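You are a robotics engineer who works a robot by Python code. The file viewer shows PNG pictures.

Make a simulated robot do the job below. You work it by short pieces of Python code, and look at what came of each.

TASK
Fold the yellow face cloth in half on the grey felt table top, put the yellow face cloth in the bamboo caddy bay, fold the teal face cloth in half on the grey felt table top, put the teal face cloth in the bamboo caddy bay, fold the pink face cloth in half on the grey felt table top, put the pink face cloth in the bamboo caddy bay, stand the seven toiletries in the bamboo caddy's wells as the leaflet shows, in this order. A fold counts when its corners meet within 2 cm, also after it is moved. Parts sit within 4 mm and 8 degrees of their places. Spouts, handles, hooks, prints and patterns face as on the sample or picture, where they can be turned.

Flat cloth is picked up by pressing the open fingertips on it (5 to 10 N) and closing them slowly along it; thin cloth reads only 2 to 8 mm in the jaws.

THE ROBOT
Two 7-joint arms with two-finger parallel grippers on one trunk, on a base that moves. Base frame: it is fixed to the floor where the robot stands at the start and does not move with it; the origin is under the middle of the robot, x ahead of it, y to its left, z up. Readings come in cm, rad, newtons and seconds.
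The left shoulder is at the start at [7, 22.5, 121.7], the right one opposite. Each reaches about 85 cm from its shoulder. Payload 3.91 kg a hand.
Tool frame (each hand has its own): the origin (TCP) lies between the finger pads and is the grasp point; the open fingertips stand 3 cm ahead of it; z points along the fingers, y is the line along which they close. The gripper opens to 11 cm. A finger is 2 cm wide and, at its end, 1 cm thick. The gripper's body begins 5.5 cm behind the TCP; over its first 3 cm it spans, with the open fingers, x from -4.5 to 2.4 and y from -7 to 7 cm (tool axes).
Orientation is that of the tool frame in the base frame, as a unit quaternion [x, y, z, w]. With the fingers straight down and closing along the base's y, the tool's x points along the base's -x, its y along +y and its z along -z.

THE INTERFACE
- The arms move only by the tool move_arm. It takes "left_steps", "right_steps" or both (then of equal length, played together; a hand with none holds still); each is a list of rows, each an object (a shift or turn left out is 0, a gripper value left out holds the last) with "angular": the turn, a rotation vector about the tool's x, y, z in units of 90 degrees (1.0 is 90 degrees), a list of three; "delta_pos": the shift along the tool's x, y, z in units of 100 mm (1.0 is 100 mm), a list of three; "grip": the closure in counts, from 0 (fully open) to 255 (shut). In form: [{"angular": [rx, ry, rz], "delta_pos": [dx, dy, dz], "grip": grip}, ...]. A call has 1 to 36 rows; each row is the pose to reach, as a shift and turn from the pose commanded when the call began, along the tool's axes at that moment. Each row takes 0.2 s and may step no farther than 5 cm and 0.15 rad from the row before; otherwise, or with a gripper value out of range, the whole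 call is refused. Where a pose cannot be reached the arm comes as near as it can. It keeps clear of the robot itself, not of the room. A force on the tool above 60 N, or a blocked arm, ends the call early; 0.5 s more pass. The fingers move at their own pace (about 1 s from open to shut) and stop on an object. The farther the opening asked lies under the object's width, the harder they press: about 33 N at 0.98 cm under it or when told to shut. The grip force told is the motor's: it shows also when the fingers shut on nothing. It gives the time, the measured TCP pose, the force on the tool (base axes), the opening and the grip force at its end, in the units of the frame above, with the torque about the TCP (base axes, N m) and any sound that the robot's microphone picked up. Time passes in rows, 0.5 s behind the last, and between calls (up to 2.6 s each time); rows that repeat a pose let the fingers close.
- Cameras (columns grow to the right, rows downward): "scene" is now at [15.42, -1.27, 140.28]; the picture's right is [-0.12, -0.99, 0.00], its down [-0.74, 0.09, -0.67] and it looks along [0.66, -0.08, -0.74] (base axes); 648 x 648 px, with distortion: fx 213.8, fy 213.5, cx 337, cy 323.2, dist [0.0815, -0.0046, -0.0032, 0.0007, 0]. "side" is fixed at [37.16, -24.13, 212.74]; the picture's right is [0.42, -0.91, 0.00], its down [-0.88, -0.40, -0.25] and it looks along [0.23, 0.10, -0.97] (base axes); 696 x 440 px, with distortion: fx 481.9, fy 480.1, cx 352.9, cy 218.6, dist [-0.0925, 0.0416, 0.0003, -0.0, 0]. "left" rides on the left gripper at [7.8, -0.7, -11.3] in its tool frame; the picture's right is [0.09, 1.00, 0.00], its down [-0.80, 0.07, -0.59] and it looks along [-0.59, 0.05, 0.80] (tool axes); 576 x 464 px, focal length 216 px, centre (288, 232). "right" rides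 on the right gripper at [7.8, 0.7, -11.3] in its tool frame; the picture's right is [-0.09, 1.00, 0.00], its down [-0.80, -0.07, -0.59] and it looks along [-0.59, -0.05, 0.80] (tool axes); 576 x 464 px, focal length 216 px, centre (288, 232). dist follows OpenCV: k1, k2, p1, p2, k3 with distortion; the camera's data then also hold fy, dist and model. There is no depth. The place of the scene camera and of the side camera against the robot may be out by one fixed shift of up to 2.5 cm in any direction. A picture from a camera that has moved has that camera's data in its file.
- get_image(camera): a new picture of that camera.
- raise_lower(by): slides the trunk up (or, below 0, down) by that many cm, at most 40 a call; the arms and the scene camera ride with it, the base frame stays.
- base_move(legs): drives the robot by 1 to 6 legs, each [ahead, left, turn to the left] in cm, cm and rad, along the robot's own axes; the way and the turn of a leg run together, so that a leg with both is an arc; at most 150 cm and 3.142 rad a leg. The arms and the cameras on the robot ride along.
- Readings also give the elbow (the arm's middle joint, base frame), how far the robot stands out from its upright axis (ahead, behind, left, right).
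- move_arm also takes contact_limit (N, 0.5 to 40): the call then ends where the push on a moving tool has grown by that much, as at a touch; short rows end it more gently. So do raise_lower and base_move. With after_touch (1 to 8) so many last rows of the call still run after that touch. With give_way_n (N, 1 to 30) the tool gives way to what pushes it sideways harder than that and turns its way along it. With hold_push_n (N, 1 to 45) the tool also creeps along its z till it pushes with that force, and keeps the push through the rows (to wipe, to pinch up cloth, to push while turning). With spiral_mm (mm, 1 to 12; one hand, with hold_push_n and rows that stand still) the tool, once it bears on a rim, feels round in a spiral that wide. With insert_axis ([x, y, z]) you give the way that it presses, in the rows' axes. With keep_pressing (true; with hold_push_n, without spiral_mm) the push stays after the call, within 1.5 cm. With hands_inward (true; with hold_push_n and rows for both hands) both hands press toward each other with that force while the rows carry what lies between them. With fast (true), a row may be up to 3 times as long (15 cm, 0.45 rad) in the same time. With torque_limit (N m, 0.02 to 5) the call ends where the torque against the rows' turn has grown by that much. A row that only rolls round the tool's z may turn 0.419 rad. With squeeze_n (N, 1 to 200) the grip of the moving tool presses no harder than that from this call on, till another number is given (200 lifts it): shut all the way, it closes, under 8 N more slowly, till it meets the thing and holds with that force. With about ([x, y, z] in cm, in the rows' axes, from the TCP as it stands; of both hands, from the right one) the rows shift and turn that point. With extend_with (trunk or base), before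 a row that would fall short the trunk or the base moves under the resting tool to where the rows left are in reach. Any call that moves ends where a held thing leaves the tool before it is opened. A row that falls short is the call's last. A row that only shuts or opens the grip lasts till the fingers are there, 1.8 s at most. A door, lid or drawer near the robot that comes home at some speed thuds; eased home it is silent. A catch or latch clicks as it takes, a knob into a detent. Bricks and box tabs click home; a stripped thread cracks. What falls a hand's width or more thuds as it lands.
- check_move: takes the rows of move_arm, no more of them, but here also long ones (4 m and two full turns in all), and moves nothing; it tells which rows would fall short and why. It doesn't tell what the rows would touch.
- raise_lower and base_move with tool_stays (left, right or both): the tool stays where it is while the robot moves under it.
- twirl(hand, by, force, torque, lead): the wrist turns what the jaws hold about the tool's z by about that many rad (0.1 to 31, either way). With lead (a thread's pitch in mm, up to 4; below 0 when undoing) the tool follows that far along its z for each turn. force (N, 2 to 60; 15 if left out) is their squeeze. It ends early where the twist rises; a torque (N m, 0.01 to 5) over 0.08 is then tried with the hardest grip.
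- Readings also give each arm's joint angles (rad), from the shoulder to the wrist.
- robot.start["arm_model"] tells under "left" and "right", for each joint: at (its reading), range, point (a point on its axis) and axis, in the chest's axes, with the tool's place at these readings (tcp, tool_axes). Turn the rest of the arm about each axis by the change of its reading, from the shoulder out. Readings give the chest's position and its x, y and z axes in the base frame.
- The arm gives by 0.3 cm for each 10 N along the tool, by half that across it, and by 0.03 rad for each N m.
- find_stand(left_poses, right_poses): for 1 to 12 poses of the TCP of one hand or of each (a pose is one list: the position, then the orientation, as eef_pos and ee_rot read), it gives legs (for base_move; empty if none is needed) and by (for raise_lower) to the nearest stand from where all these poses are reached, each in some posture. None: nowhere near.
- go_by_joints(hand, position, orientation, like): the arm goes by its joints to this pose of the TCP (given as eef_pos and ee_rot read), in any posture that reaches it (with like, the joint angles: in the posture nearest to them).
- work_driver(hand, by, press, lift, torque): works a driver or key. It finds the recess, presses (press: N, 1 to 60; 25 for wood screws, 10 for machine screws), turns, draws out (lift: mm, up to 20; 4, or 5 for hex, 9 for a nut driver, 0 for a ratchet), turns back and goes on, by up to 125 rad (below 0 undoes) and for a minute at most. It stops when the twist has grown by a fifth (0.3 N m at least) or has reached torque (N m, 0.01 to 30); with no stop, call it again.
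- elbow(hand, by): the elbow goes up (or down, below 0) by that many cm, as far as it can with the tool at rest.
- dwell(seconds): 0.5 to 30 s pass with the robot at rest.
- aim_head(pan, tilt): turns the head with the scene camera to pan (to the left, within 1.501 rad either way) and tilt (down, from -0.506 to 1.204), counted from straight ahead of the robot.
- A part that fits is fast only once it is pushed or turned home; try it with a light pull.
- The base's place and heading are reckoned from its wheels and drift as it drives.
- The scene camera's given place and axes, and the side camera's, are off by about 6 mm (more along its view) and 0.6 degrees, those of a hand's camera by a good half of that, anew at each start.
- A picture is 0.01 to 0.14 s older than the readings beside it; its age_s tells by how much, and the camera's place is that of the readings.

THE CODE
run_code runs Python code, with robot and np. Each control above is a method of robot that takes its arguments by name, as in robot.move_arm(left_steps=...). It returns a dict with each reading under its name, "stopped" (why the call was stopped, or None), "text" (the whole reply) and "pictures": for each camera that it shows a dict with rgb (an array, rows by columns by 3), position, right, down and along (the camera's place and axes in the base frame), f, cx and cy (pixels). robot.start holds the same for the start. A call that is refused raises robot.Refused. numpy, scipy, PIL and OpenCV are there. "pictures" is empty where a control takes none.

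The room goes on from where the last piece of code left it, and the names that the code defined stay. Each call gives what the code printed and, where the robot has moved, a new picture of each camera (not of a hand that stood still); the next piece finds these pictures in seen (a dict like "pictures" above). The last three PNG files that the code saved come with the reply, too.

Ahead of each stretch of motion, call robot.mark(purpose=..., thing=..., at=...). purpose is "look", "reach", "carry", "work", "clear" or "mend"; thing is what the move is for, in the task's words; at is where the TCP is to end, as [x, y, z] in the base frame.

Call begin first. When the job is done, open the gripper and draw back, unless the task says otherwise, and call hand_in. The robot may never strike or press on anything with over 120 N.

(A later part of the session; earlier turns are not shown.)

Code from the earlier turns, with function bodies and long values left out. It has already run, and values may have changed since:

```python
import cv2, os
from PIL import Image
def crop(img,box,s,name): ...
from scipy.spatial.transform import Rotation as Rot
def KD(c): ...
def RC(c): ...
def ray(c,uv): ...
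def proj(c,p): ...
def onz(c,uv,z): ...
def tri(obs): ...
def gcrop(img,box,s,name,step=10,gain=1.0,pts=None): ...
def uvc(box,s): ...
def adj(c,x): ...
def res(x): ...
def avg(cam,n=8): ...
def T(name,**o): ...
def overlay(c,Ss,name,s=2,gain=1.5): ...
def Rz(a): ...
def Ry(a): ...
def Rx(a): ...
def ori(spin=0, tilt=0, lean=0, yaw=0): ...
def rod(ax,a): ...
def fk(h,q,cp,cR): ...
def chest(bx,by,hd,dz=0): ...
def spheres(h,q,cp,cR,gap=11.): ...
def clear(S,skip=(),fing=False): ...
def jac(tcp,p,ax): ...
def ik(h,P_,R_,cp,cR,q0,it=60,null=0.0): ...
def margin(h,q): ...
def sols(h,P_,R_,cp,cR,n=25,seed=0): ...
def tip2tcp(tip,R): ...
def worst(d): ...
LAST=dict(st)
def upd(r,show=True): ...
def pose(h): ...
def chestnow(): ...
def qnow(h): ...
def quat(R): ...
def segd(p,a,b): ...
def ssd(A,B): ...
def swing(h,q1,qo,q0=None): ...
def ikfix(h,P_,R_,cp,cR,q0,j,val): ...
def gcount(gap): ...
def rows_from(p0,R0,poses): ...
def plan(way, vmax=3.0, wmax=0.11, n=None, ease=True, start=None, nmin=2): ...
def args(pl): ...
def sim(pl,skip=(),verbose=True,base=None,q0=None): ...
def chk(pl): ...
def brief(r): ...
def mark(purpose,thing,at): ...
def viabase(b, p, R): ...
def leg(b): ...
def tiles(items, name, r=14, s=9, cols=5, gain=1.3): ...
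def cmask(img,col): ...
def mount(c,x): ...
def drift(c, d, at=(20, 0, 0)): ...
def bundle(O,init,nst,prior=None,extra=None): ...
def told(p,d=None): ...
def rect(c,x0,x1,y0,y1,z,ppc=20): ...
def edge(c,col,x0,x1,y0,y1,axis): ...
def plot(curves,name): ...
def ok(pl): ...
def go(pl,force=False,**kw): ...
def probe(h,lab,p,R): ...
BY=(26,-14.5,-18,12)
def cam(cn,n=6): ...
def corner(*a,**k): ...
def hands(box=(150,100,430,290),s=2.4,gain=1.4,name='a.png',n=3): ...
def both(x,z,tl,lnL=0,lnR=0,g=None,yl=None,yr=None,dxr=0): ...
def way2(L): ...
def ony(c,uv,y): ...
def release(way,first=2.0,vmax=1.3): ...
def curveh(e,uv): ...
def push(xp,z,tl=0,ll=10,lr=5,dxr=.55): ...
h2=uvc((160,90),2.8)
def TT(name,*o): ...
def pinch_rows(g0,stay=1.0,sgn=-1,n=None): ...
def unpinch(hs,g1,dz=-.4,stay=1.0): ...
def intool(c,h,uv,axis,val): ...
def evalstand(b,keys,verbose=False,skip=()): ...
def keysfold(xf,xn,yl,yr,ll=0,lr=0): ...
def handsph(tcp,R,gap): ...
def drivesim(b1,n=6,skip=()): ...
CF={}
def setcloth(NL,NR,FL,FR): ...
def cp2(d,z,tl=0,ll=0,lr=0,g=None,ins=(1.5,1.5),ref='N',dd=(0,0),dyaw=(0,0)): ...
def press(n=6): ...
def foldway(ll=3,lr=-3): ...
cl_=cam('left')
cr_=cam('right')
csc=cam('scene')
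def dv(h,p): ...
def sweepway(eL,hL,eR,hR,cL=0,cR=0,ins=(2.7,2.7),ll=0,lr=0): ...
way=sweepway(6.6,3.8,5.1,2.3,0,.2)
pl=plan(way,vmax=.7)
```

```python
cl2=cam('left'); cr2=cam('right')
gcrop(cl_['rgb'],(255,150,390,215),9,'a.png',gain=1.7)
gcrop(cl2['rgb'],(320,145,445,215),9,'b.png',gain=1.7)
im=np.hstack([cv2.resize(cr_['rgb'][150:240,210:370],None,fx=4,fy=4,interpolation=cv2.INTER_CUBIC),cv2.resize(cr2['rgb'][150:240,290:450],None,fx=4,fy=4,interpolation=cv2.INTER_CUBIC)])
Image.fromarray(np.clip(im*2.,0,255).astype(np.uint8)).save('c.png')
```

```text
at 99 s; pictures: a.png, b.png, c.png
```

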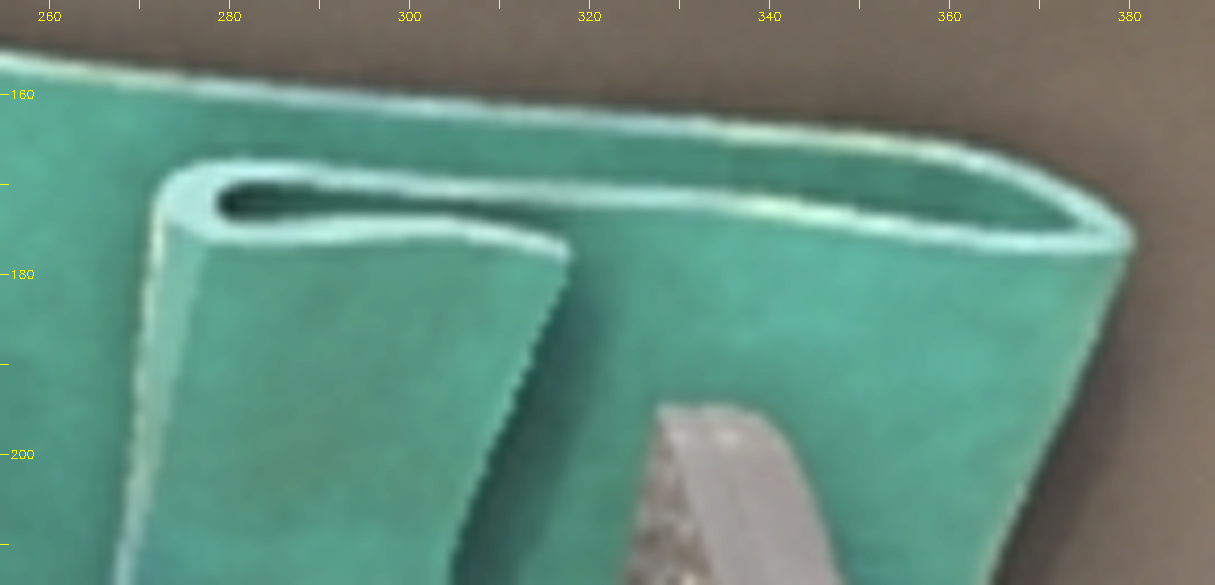

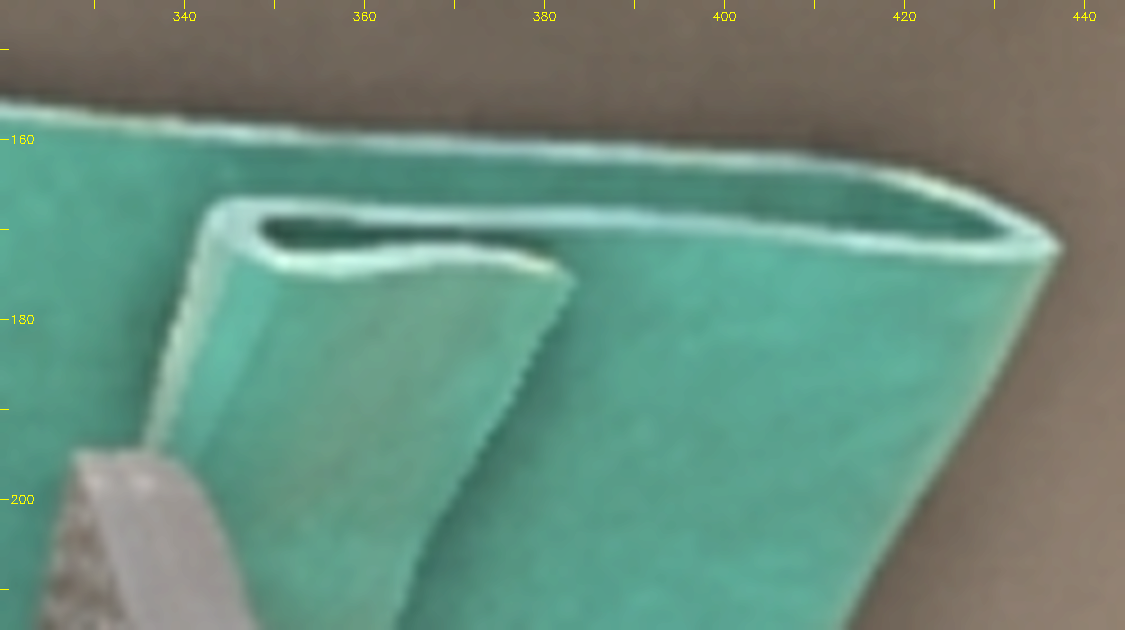

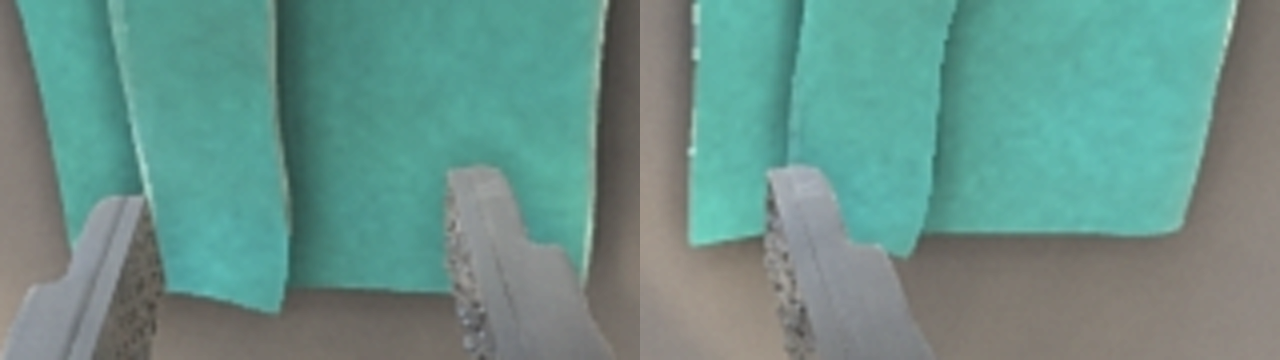

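```python
fa=uvc((255,150),9); fb=uvc((320,145),9); ga=uvc((210,150),4); gb=uvc((290,150),4)
for lab,a1,b1 in(('hem corner',(570,252),(575,277)),('crease',(1135,240),(1062,246)),('hinge in',(217,202),(258,232))):
    p,e=tri([(cl_,fa(*a1)),(cl2,fb(*b1))]); print('L',lab,dv('left',p),e)
for lab,a1,b1 in(('hem corner',(279,314),(907-640,259)),('crease',(585,285),(1180-640,228))):
    p,e=tri([(cr_,ga(*a1)),(cr2,gb(*b1))]); print('R',lab,dv('right',p),e)
print('NR',dv('right',onz(cr2,gb(690-640,246),84.65)))
for z in(85.8,86.2,86.6):
    print(z,'L edge',[dv('left',onz(cl2,fb(*x),z))[:2] for x in((575,277),(470,470),(395,628))],'hinge',[dv('left',onz(cl2,fb(*x),z-.3))[:2] for x in((205,215),(145,440))])
    print(z,'R edge',[dv('right',onz(cr2,gb(x[0]-640,x[1]),z))[:2] for x in((907,259),(934,170),(945,30))],'hinge',[dv('right',onz(cr2,gb(x[0]-640,x[1]),z-.3))[:2] for x in((788,150),(800,10))])
```

```text
L hem corner [ 7.34 -0.85 85.96] [0.03, 0.03]
L crease [12.12 -0.41 85.66] [0.02, 0.02]
L hinge in [ 4.38 -0.72 85.77] [0.01, 0.01]
R hem corner [ 4.59 -0.15 85.99] [0.0, 0.0]
R crease [11.35 -0.5  85.42] [0.1, 0.1]
NR [-0.19  0.1  84.65]
85.8 L edge [array([ 7.44, -0.94]), array([ 7.09, -2.91]), array([ 6.88, -4.73])] hinge [array([ 3.96, -0.67]), array([ 3.9, -2.9])]
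85.8 R edge [array([ 4.67, -0.28]), array([5.05, 1.91]), array([4.93, 4.92])] hinge [array([1.93, 2.65]), array([2.13, 5.54])]
86.2 L edge [array([ 7.21, -0.79]), array([ 6.86, -2.72]), array([ 6.66, -4.49])] hinge [array([ 3.81, -0.54]), array([ 3.76, -2.71])]
86.2 R edge [array([ 4.51, -0.01]), array([4.88, 2.12]), array([4.75, 5.05])] hinge [array([1.84, 2.84]), array([2.03, 5.66])]
86.6 L edge [array([ 6.97, -0.64]), array([ 6.64, -2.53]), array([ 6.44, -4.25])] hinge [array([ 3.67, -0.4 ]), array([ 3.61, -2.52])]
86.6 R edge [array([4.34, 0.25]), array([4.7 , 2.34]), array([4.58, 5.19])] hinge [array([1.74, 3.03]), array([1.93, 5.78])]
at 99 s; pictures: none, as the robot has not moved
```

```python
hg=5.33/2; INS=(2.7,2.7)
def pp(dl,dr,z,tl=0,zr=None): return (cp2(dl-hg,z,tl,ins=INS)[0],cp2(dr-hg,z if zr is None else zr,tl,ins=INS)[1])
hL,hR=3.85,2.0
way=way2([pp(6.2,4.3,87.6,2),pp(7.7,5.7,86.7),pp(7.6,5.55,85.45),pp(hL+2.7,hR+2.5,85.4),pp(hL+2.1,hR+1.95,86.1)])
pl=plan(way,vmax=.9); sim(pl)
mark('mend','teal face cloth',way['right'][-1][0]); r=go(pl)
hands(box=(200,130,400,260),s=3.3,gain=1.7)
```

```text
left 13 rows; ik err 0.0 margin 0.23 q [-0.43  0.15 -0.4   2.14 -0.28 -1.7  -0.83] [('table', 9.3), ('orange', 15.3), ('f:orange', 17.0), ('block', 17.7)]
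right 13 rows; ik err 0.0 margin 0.21 q [-0.39  0.3  -0.58  2.17  0.2  -1.69  1.98] [('table', 9.3), ('wallR', 10.0), ('knob', 15.5), ('bayN', 19.4)]
arms apart 3.9
t 101.6 stopped: None
  left tcp [51.89  2.41 89.1 ] tip [51.91  2.41 86.1 ] F [ 0.8  2.  -0.6] gap 5.33 gf 0.1 q [-0.43  0.15 -0.39  2.15 -0.32 -1.69 -0.8 ] elb [21.3, 21.3, 105.8]
  right tcp [ 49.65 -17.21  89.06] tip [ 49.66 -17.21  86.06] F [ 0.4  1.5 -0.6] gap 5.33 gf 0.1 q [-0.39  0.31 -0.59  2.17  0.21 -1.68  1.97] elb [18.6, -35.6, 106.2]
  > left joints allow a turn about the tool's z of: [2.269, -0.524]
  > right joints allow a turn about the tool's z of: [1.571, -1.92]
at 102 s; pictures: scene, right, left, side, a.png
```

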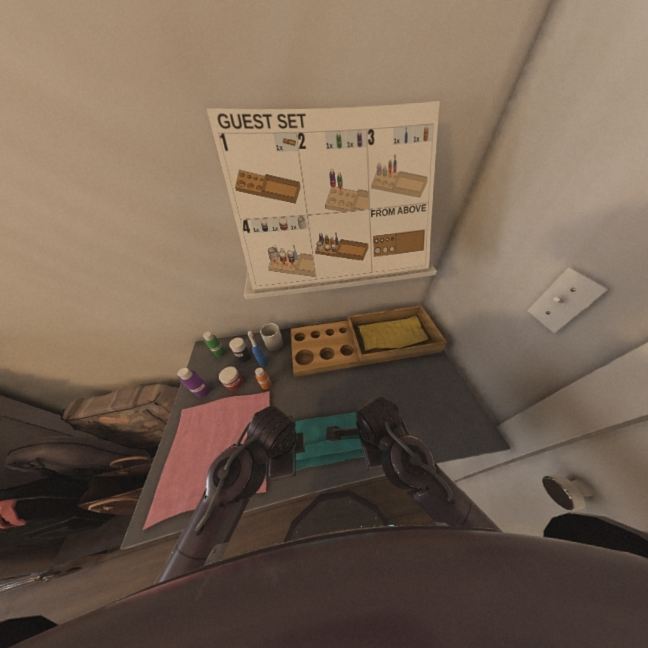

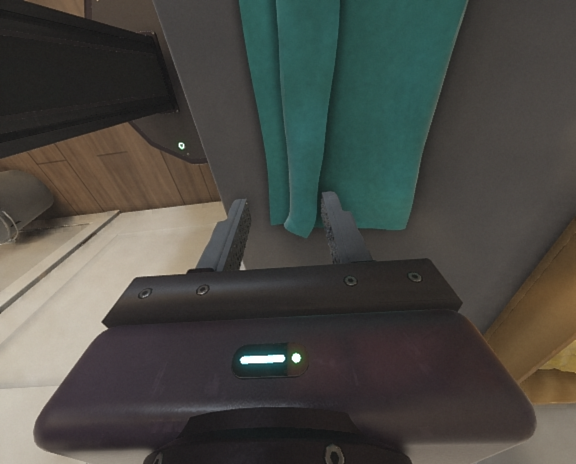

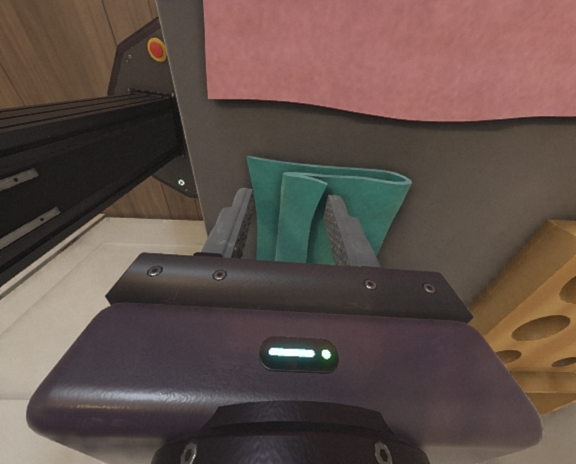

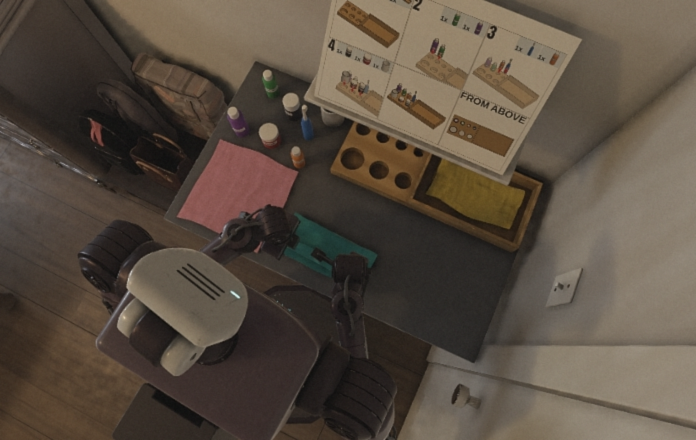

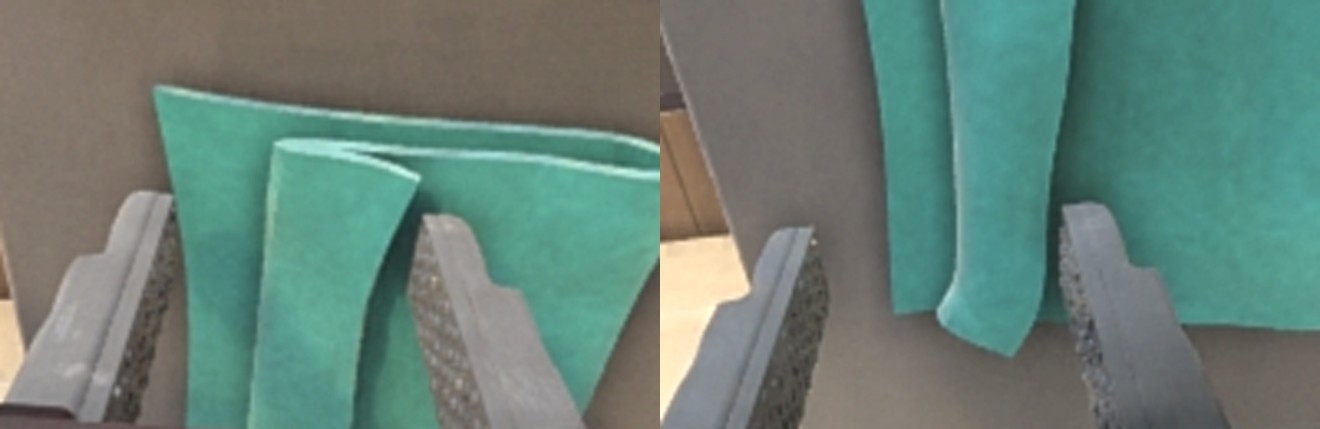

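```python
cl3=cam('left'); cr3=cam('right'); csc=cam('scene'); cs=cam('side'); h4=uvc((200,130),3.3)
print('NL',dv('left',onz(cl3,h4(154,88),84.6)),'NR',dv('right',onz(cr3,h4(896-660,313),84.65)))
for z in(85.6,86.2,86.8):
    print(z,'L edge',[dv('left',onz(cl3,h4(*x),z))[:2] for x in((420,177),(370,295),(352,420))],'hinge',[dv('left',onz(cl3,h4(*x),z-.3))[:2] for x in((274,148),(258,320))])
    print(z,'R edge',[dv('right',onz(cr3,h4(x[0]-660,x[1]),z))[:2] for x in((1014,356),(1045,260),(1075,5))],'hinge',[dv('right',onz(cr3,h4(x[0]-660,x[1]),z-.3))[:2] for x in((938,315),(955,220),(942,5))])
print('crease',dv('left',onz(cl3,(411,181),85.5)),dv('right',onz(cr3,(404,229),85.5)))
gcrop(cl3['rgb'],(240,145,420,215),7,'a.png',gain=1.7)
gcrop(cr3['rgb'],(220,0,440,245),4,'b.png',gain=2)
gcrop(cs['rgb'],(280,205,390,295),10,'c.png',gain=2.6)
```

```text
NL [ 0.01  0.06 84.6 ] NR [-0.05  0.19 84.65]
85.6 L edge [array([ 6.03, -1.08]), array([ 5.39, -4.27]), array([ 5.52, -8.49])] hinge [array([ 2.74, -0.81]), array([ 2.66, -5.47])]
85.6 R edge [array([ 3. , -0.8]), array([3.83, 2.03]), array([4.45, 7.61])] hinge [array([1.12, 0.47]), array([1.77, 3.12]), array([1.9 , 7.77])]
86.2 L edge [array([ 5.89, -0.83]), array([ 5.28, -3.89]), array([ 5.4 , -7.94])] hinge [array([ 2.73, -0.57]), array([ 2.65, -5.05])]
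86.2 R edge [array([ 2.97, -0.33]), array([3.77, 2.38]), array([4.36, 7.74])] hinge [array([1.16, 0.88]), array([1.79, 3.42]), array([1.92, 7.89])]
86.8 L edge [array([ 5.75, -0.58]), array([ 5.16, -3.51]), array([ 5.28, -7.39])] hinge [array([ 2.73, -0.34]), array([ 2.65, -4.64])]
86.8 R edge [array([2.94, 0.14]), array([3.71, 2.74]), array([4.28, 7.86])] hinge [array([1.21, 1.29]), array([1.81, 3.72]), array([1.93, 8.  ])]
crease [12.2  -0.42 85.5 ] [11.26 -0.7  85.5 ]
at 102 s; pictures: a.png, b.png, c.png
```

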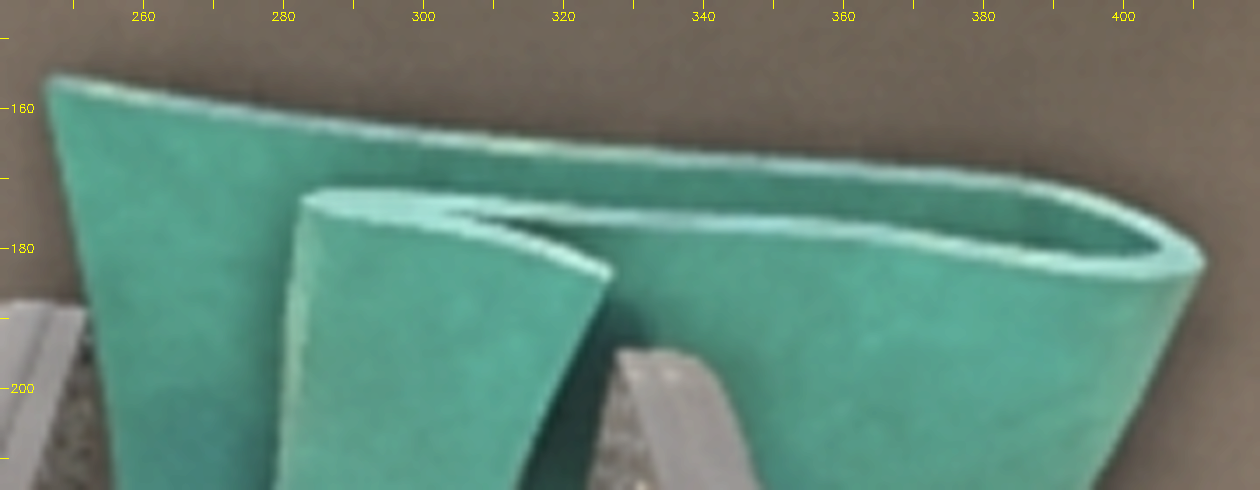

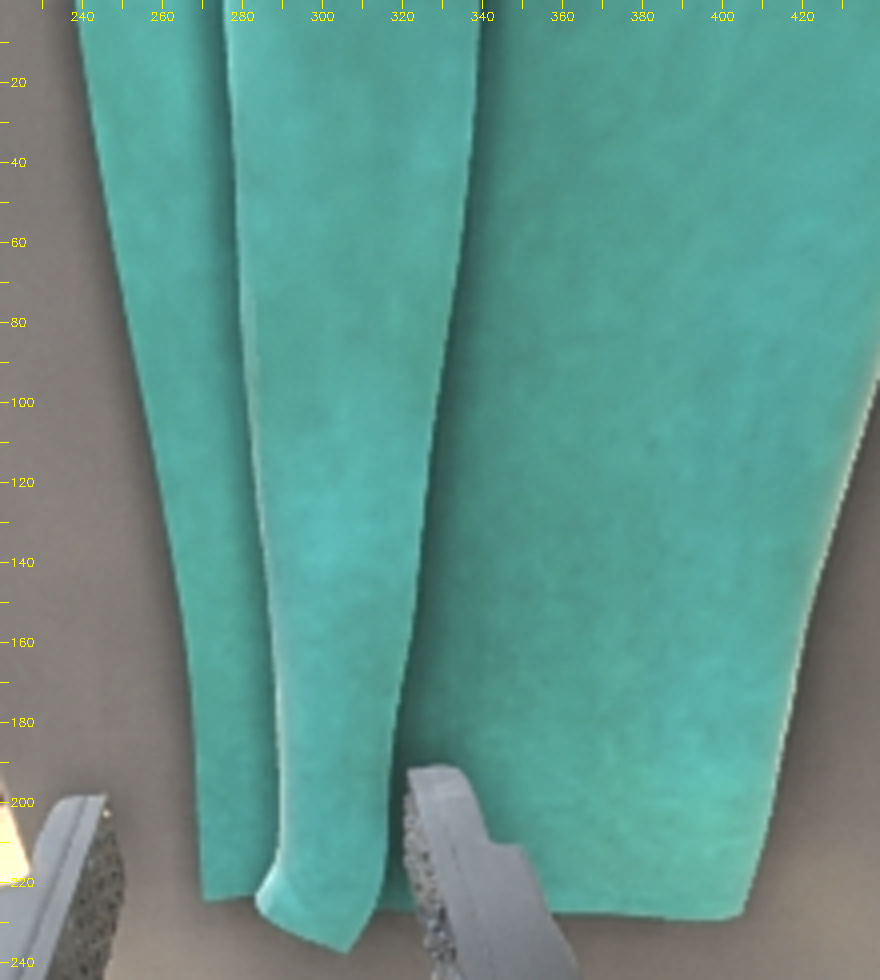

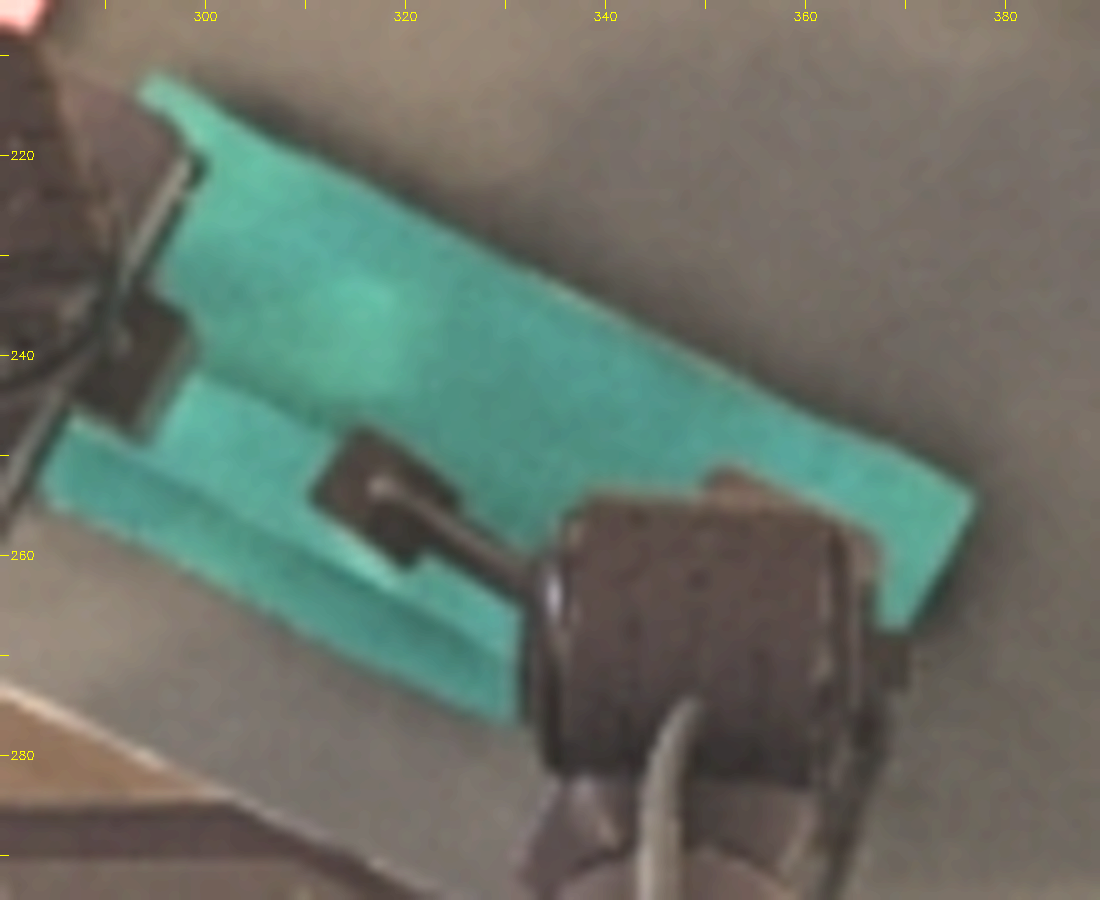

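```python
hL,hR=2.75,1.85
way=way2([pp(hL+2.35,hR+1.8,86.45,zr=86.5),pp(hL+1.3,hR+1.15,87.05,1),pp(hL,hR,87.4,3),pp(hL-1.5,hR-1.5,87.4,5)])
pl=plan(way,vmax=.65); sim(pl)
mark('mend','teal face cloth',way['right'][-1][0]); r=go(pl)
hands(box=(200,110,480,260),s=2.4,gain=1.7)
```

```text
left 11 rows; ik err 0.0 margin 0.21 q [-0.51  0.41 -0.54  2.3  -0.34 -1.6  -0.53] [('table', 10.1), ('orange', 17.1), ('f:orange', 18.8), ('block', 19.6)]
right 11 rows; ik err 0.0 margin 0.21 q [-0.42  0.54 -0.74  2.31  0.25 -1.58  2.17] [('wallR', 9.0), ('table', 10.1), ('knob', 15.0), ('frame', 20.8)]
arms apart 3.8
t 104.3 stopped: None
  left tcp [46.87  2.52 90.35] tip [47.12  2.51 87.36] F [-0.5  0.9 -0.8] gap 5.33 gf 0.0 q [-0.51  0.42 -0.55  2.3  -0.32 -1.59 -0.54] elb [20.7, 28.7, 108.4]
  right tcp [ 45.71 -17.04  90.44] tip [ 45.96 -17.04  87.45] F [ 0.   1.8 -0.2] gap 5.33 gf 0.0 q [-0.43  0.53 -0.73  2.31  0.23 -1.58  2.18] elb [17.8, -41.4, 108.8]
  > left joints allow a turn about the tool's z of: [2.967, -4.363]
  > right joints allow a turn about the tool's z of: [1.396, -5.934]
at 104 s; pictures: scene, right, left, side, a.png
```

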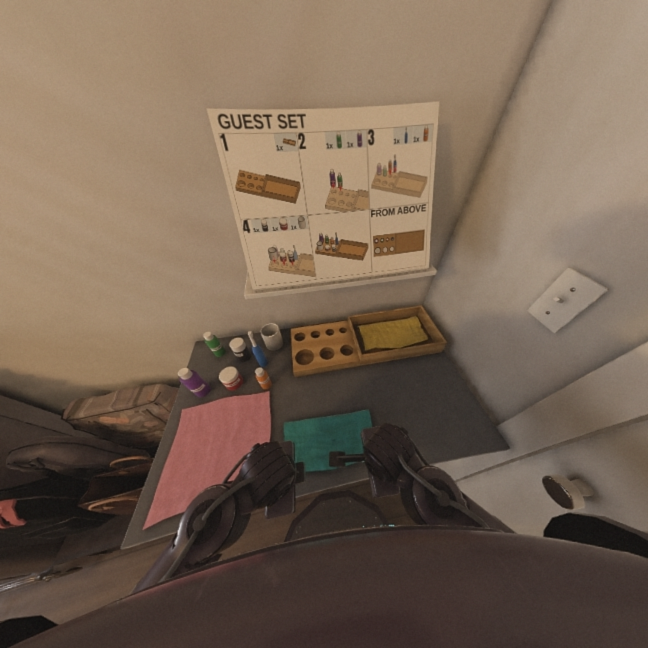

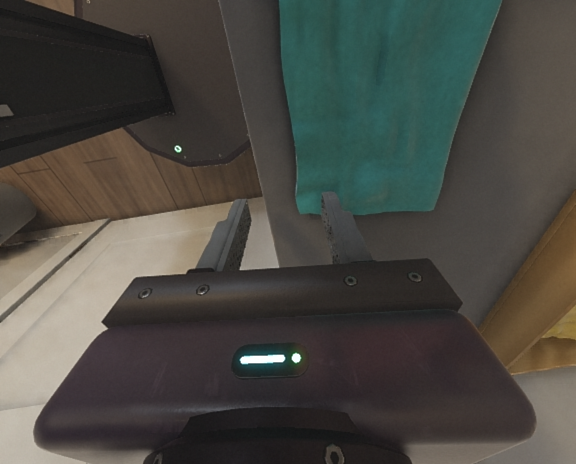

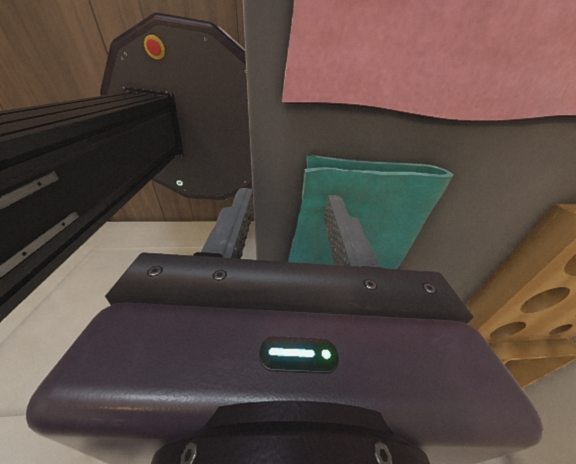

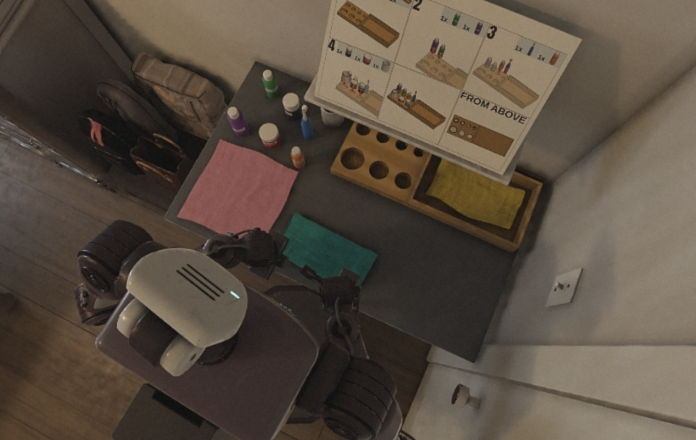

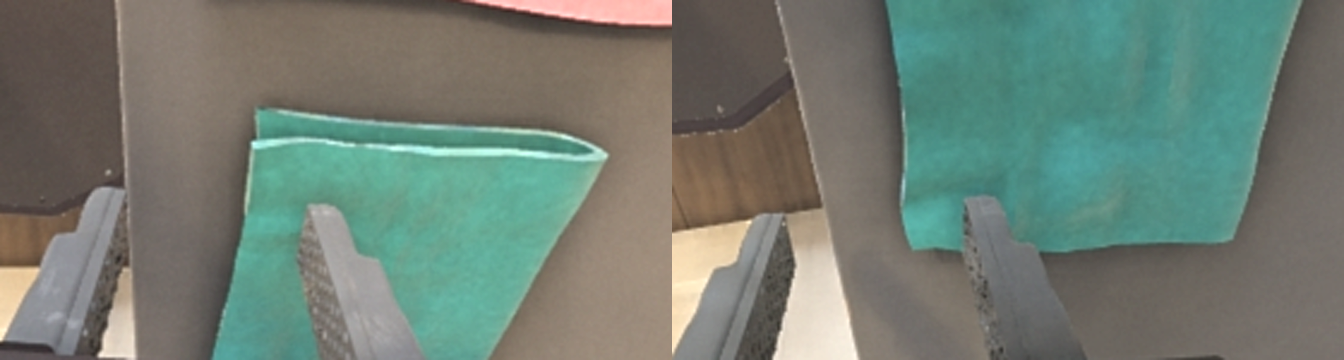

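```python
cl4=cam('left'); cr4=cam('right'); h5=uvc((200,110),2.4)
print('L low',dv('left',onz(cl4,h5(257,109),84.6)),'top',[dv('left',onz(cl4,h5(252,145),z)) for z in(85.2,85.8)])
print('R top',[dv('right',onz(cr4,h5(912-672,249),z)) for z in(84.8,85.3,85.8)])
print('crease',dv('left',onz(cl4,h5(607,156),85.5)),dv('right',onz(cr4,h5(1233-672,239),85.5)))
gcrop(cr4['rgb'],(260,0,510,230),4,'a.png',gain=2)
```

```text
L low [-0.04  0.03 84.6 ] top [array([-0.15, -0.96, 85.2 ]), array([-0.27, -0.74, 85.8 ])]
R top [array([-0.98,  0.35, 84.8 ]), array([-1.02,  0.65, 85.3 ]), array([-1.06,  0.96, 85.8 ])]
crease [12.3  -0.51 85.5 ] [11.38 -0.58 85.5 ]
at 104 s; pictures: a.png
```

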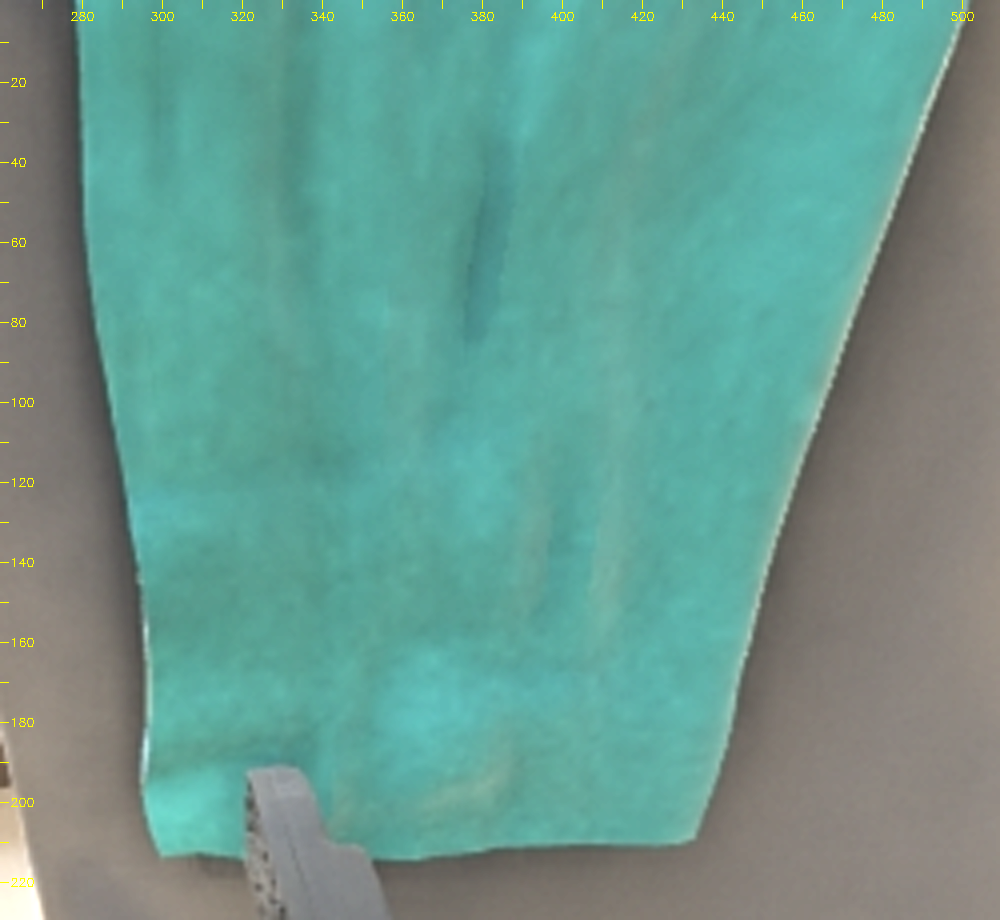

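```python
INS=(1.9,1.5)
way=way2([cp2(3.0,88.2,4,g=5.9,ins=(2.3,2.1),dd=(0,-.9)),cp2(8.2,87.6,1,g=5.9,ins=INS,dd=(0,-.8)),cp2(9.6,85.6,0,g=5.9,ins=INS,dd=(0,-.75))])
pl=plan(way,vmax=2); sim(pl)
mark('reach','teal face cloth',way['right'][-1][0]); r=go(pl)
if r and not r['stopped']: press(8)
hands(gain=1.7)
```

```text
left 9 rows; ik err 0.0 margin 0.22 q [-0.27  0.04 -0.3   1.99 -0.26 -1.73 -0.97] [('table', 9.5), ('orange', 10.9), ('f:orange', 12.3), ('f:block', 13.0)]
right 9 rows; ik err 0.0 margin 0.21 q [-0.22  0.14 -0.44  1.98  0.17 -1.73  1.82] [('table', 9.5), ('wallR', 10.0), ('bayN', 13.7), ('bayL', 13.7)]
arms apart 4.0
t 106.5 stopped: None
  left tcp [58.16  2.92 88.62] tip [58.17  2.92 85.62] F [0.4 0.2 1. ] gap 5.93 gf 0.0 q [-0.28  0.04 -0.29  2.   -0.32 -1.72 -0.93] elb [25.5, 17.7, 104.2]
  right tcp [ 57.16 -18.76  88.63] tip [ 57.16 -18.78  85.63] F [ 0.8  2.3 -0.6] gap 5.72 gf 0.0 q [-0.22  0.15 -0.46  1.99  0.21 -1.73  1.81] elb [23.6, -31.6, 104.1]
  > left joints allow a turn about the tool's z of: [1.571, -0.524]
  > right joints allow a turn about the tool's z of: [1.745, -1.745]
t 108.5 stopped: None
  left tcp [58.19  2.93 87.64] tip [58.19  2.94 84.64] F [1.4 1.1 4.8] gap 5.9 gf 0.0 q [-0.28  0.04 -0.29  1.97 -0.32 -1.7  -0.93] elb [25.6, 17.8, 104.2]
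  right tcp [ 57.2  -18.74  87.48] tip [ 57.2  -18.75  84.48] F [2.  1.4 5.8] gap 6.01 gf 0.0 q [-0.22  0.15 -0.46  1.96  0.21 -1.7   1.8 ] elb [23.5, -31.4, 104.1]
  > left joints allow a turn about the tool's z of: [1.92, -0.524]
  > right joints allow a turn about the tool's z of: [1.92, -1.745]
at 109 s; pictures: scene, right, left, side, a.png
```

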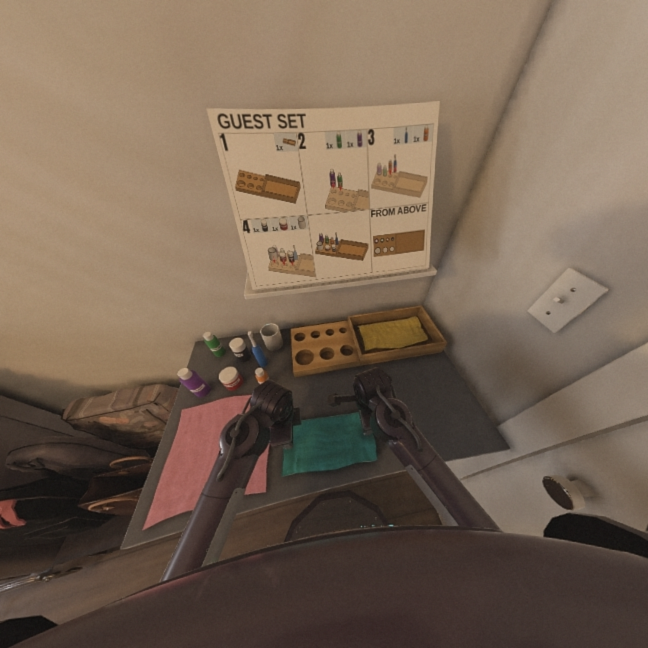

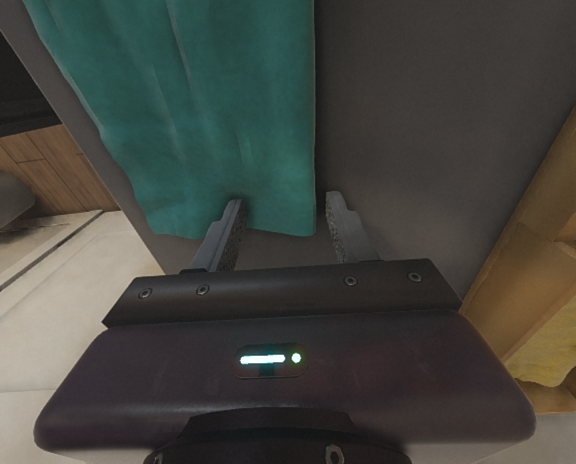

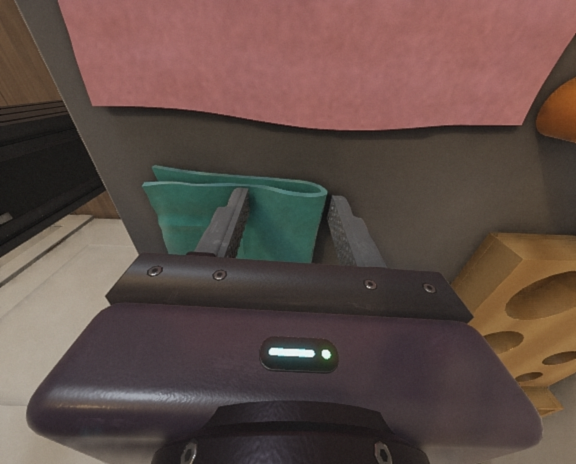

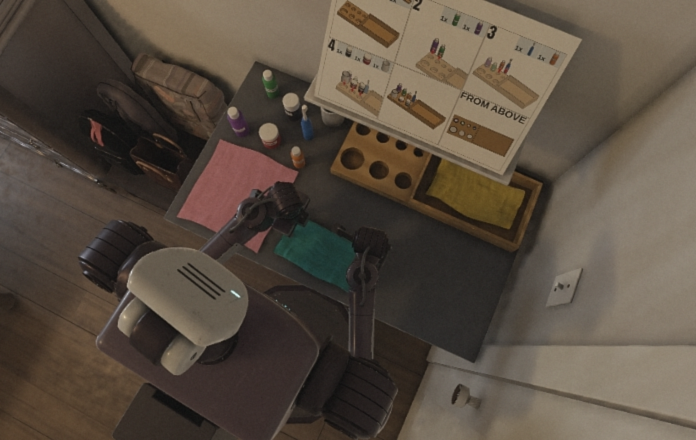

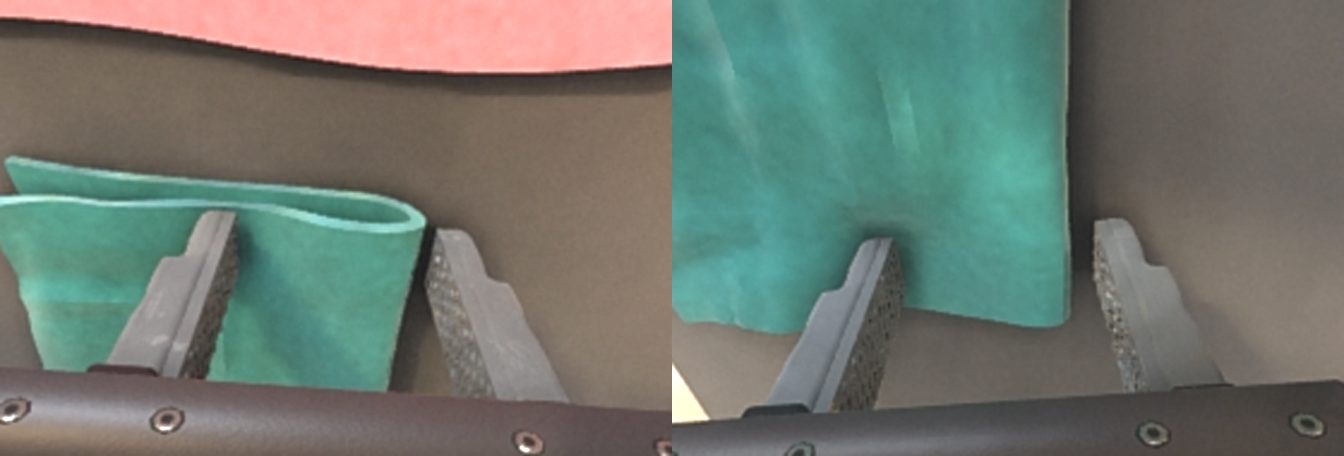

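```python
mark('reach','teal face cloth',pose('right')[0]-[2.4,0,0])
rows=[dict(),dict()]+pinch_rows(5.95)
r=upd(robot.move_arm(left_steps=rows,right_steps=rows,hold_push_n=7),False); brief(r)
hands(gain=1.7)
```

```text
t 112.4 stopped: None
  left tcp [55.91  2.99 87.62] tip [55.93  2.98 84.62] F [ 3.  -1.3  5.5] gap 0.78 gf 28.6 q [-0.35  0.08 -0.32  2.03 -0.32 -1.68 -0.89] elb [23.7, 19.1, 104.8]
  right tcp [ 54.9  -18.66  87.45] tip [ 54.93 -18.66  84.45] F [4.6 1.  7.2] gap 0.75 gf 29.9 q [-0.29  0.19 -0.49  2.02  0.23 -1.67  1.83] elb [21.4, -32.6, 104.7]
  > left joints allow a turn about the tool's z of: [2.094, -0.698]
  > right joints allow a turn about the tool's z of: [1.745, -1.92]
at 112 s; pictures: scene, right, left, side, a.png
```

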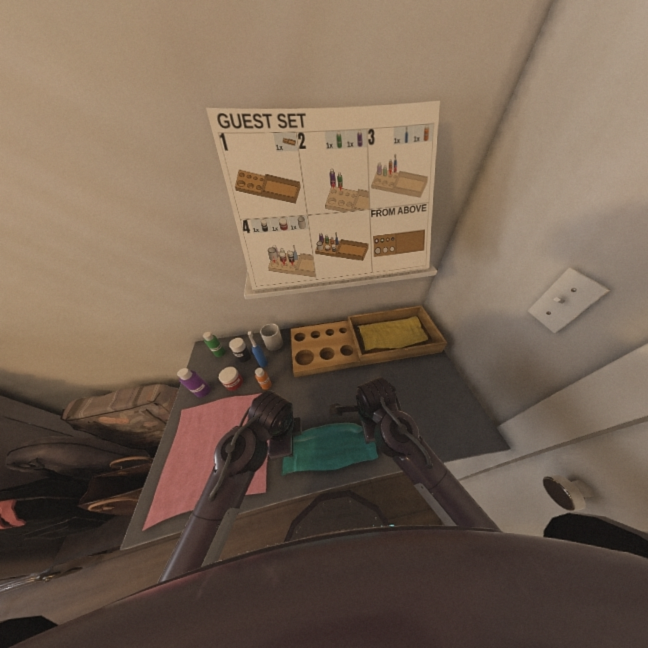

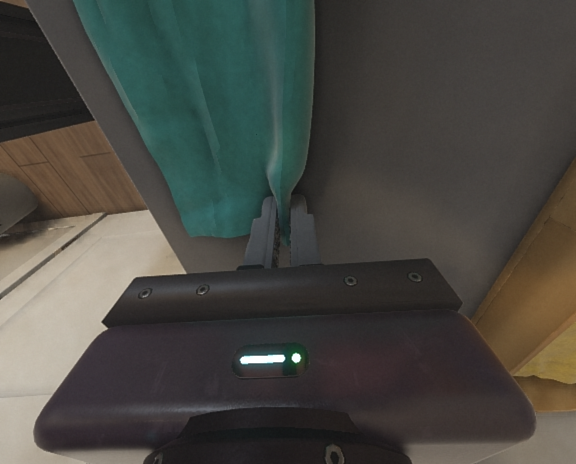

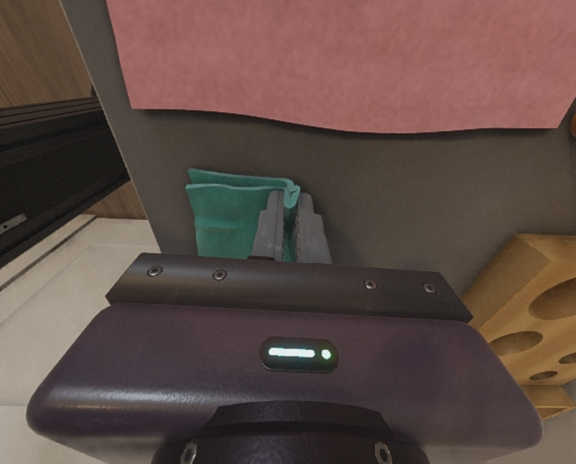

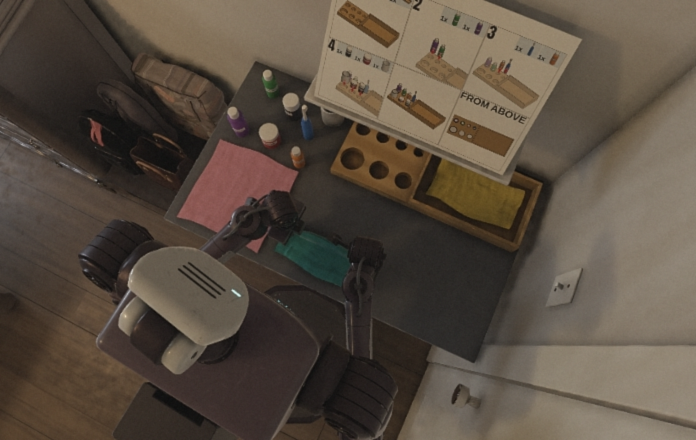

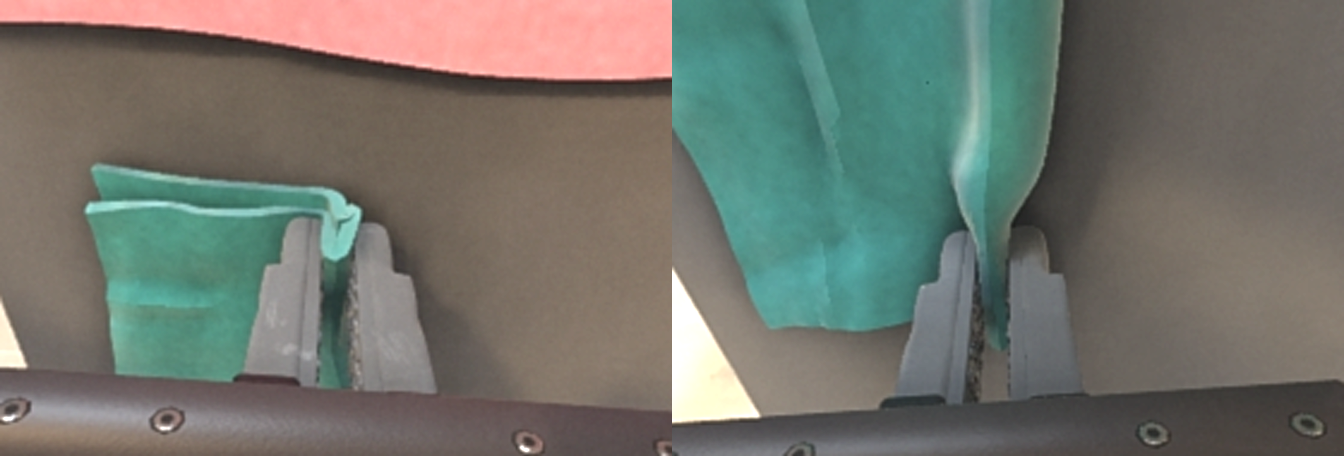

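```python
def liftway(b,sp,z=98,x=66):
    tips={h:pose(h)[0]+3*pose(h)[1][:,2] for h in('left','right')}; way={}
    yc=-37.52
    for h,y,ln in(('left',yc+sp/2,15),('right',yc-sp/2,11)):
        R=ori(-90,36,ln); pe,Re=viabase(b,tip2tcp([x,y,z],R),R); te=pe+3*Re[:,2]; R0=pose(h)[1]; t0=tips[h]
        rv=Rot.from_matrix(Re@R0.T).as_rotvec(); w=[]
        for fxy,fz,fr in((0.0,.19,.1),(.1,.52,.42),(.45,.85,.78),(1,1,1)):
            Rm=Rot.from_rotvec(rv*fr).as_matrix()@R0; t=t0+(te-t0)*[fxy,fxy,fz]; w.append((tip2tcp(t,Rm),Rm,None))
        way[h]=w
    return way
SP=np.linalg.norm((pose('left')[0]-pose('right')[0])[:2]); print(SP)
way=liftway(BY,SP); pl=plan(way,vmax=1.7); sim(pl); print(way['left'][-1][0],way['right'][-1][0])
mark('carry','teal face cloth',way['right'][-1][0]); r=go(pl)
hands(box=(160,90,440,260),s=2.4,gain=1.7)
```

```text
21.67354608733882
left 17 rows; ik err 0.0 margin 0.17 q [ 0.45  0.5  -1.16  2.15 -0.35 -1.59  0.39] [('table', 9.1), ('orange', 13.0), ('f:block', 14.7), ('block', 15.5)]
right 17 rows; ik err 0.0 margin 0.15 q [-0.27  0.05 -0.06  2.22 -0.07 -1.3   1.34] [('wallR', 8.3), ('table', 8.9), ('f:bayN', 10.0), ('f:bayL', 11.2)]
arms apart 5.7
[ 63.01  -7.45 100.34] [ 68.18 -28.67 100.38]
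t 116.2 stopped: None
  left tcp [62.86 -7.51 99.97] tip [64.71 -7.7  97.61] F [-2.   0.2 -0.2] gap 0.73 gf 28.1 q [ 0.47  0.52 -1.21  2.15 -0.26 -1.59  0.34] elb [45.8, 28.8, 109.8]
  right tcp [ 68.06 -28.55  99.96] tip [ 69.87 -28.58  97.57] F [-1.2  2.1  0.1] gap 0.73 gf 28.3 q [-0.28  0.07 -0.07  2.22 -0.08 -1.29  1.38] elb [22.0, -29.7, 104.3]
  > left joints allow a turn about the tool's z of: [4.014, -3.665]
  > right joints allow a turn about the tool's z of: [1.571, -6.283]
at 117 s; pictures: scene, right, left, side, a.png
```

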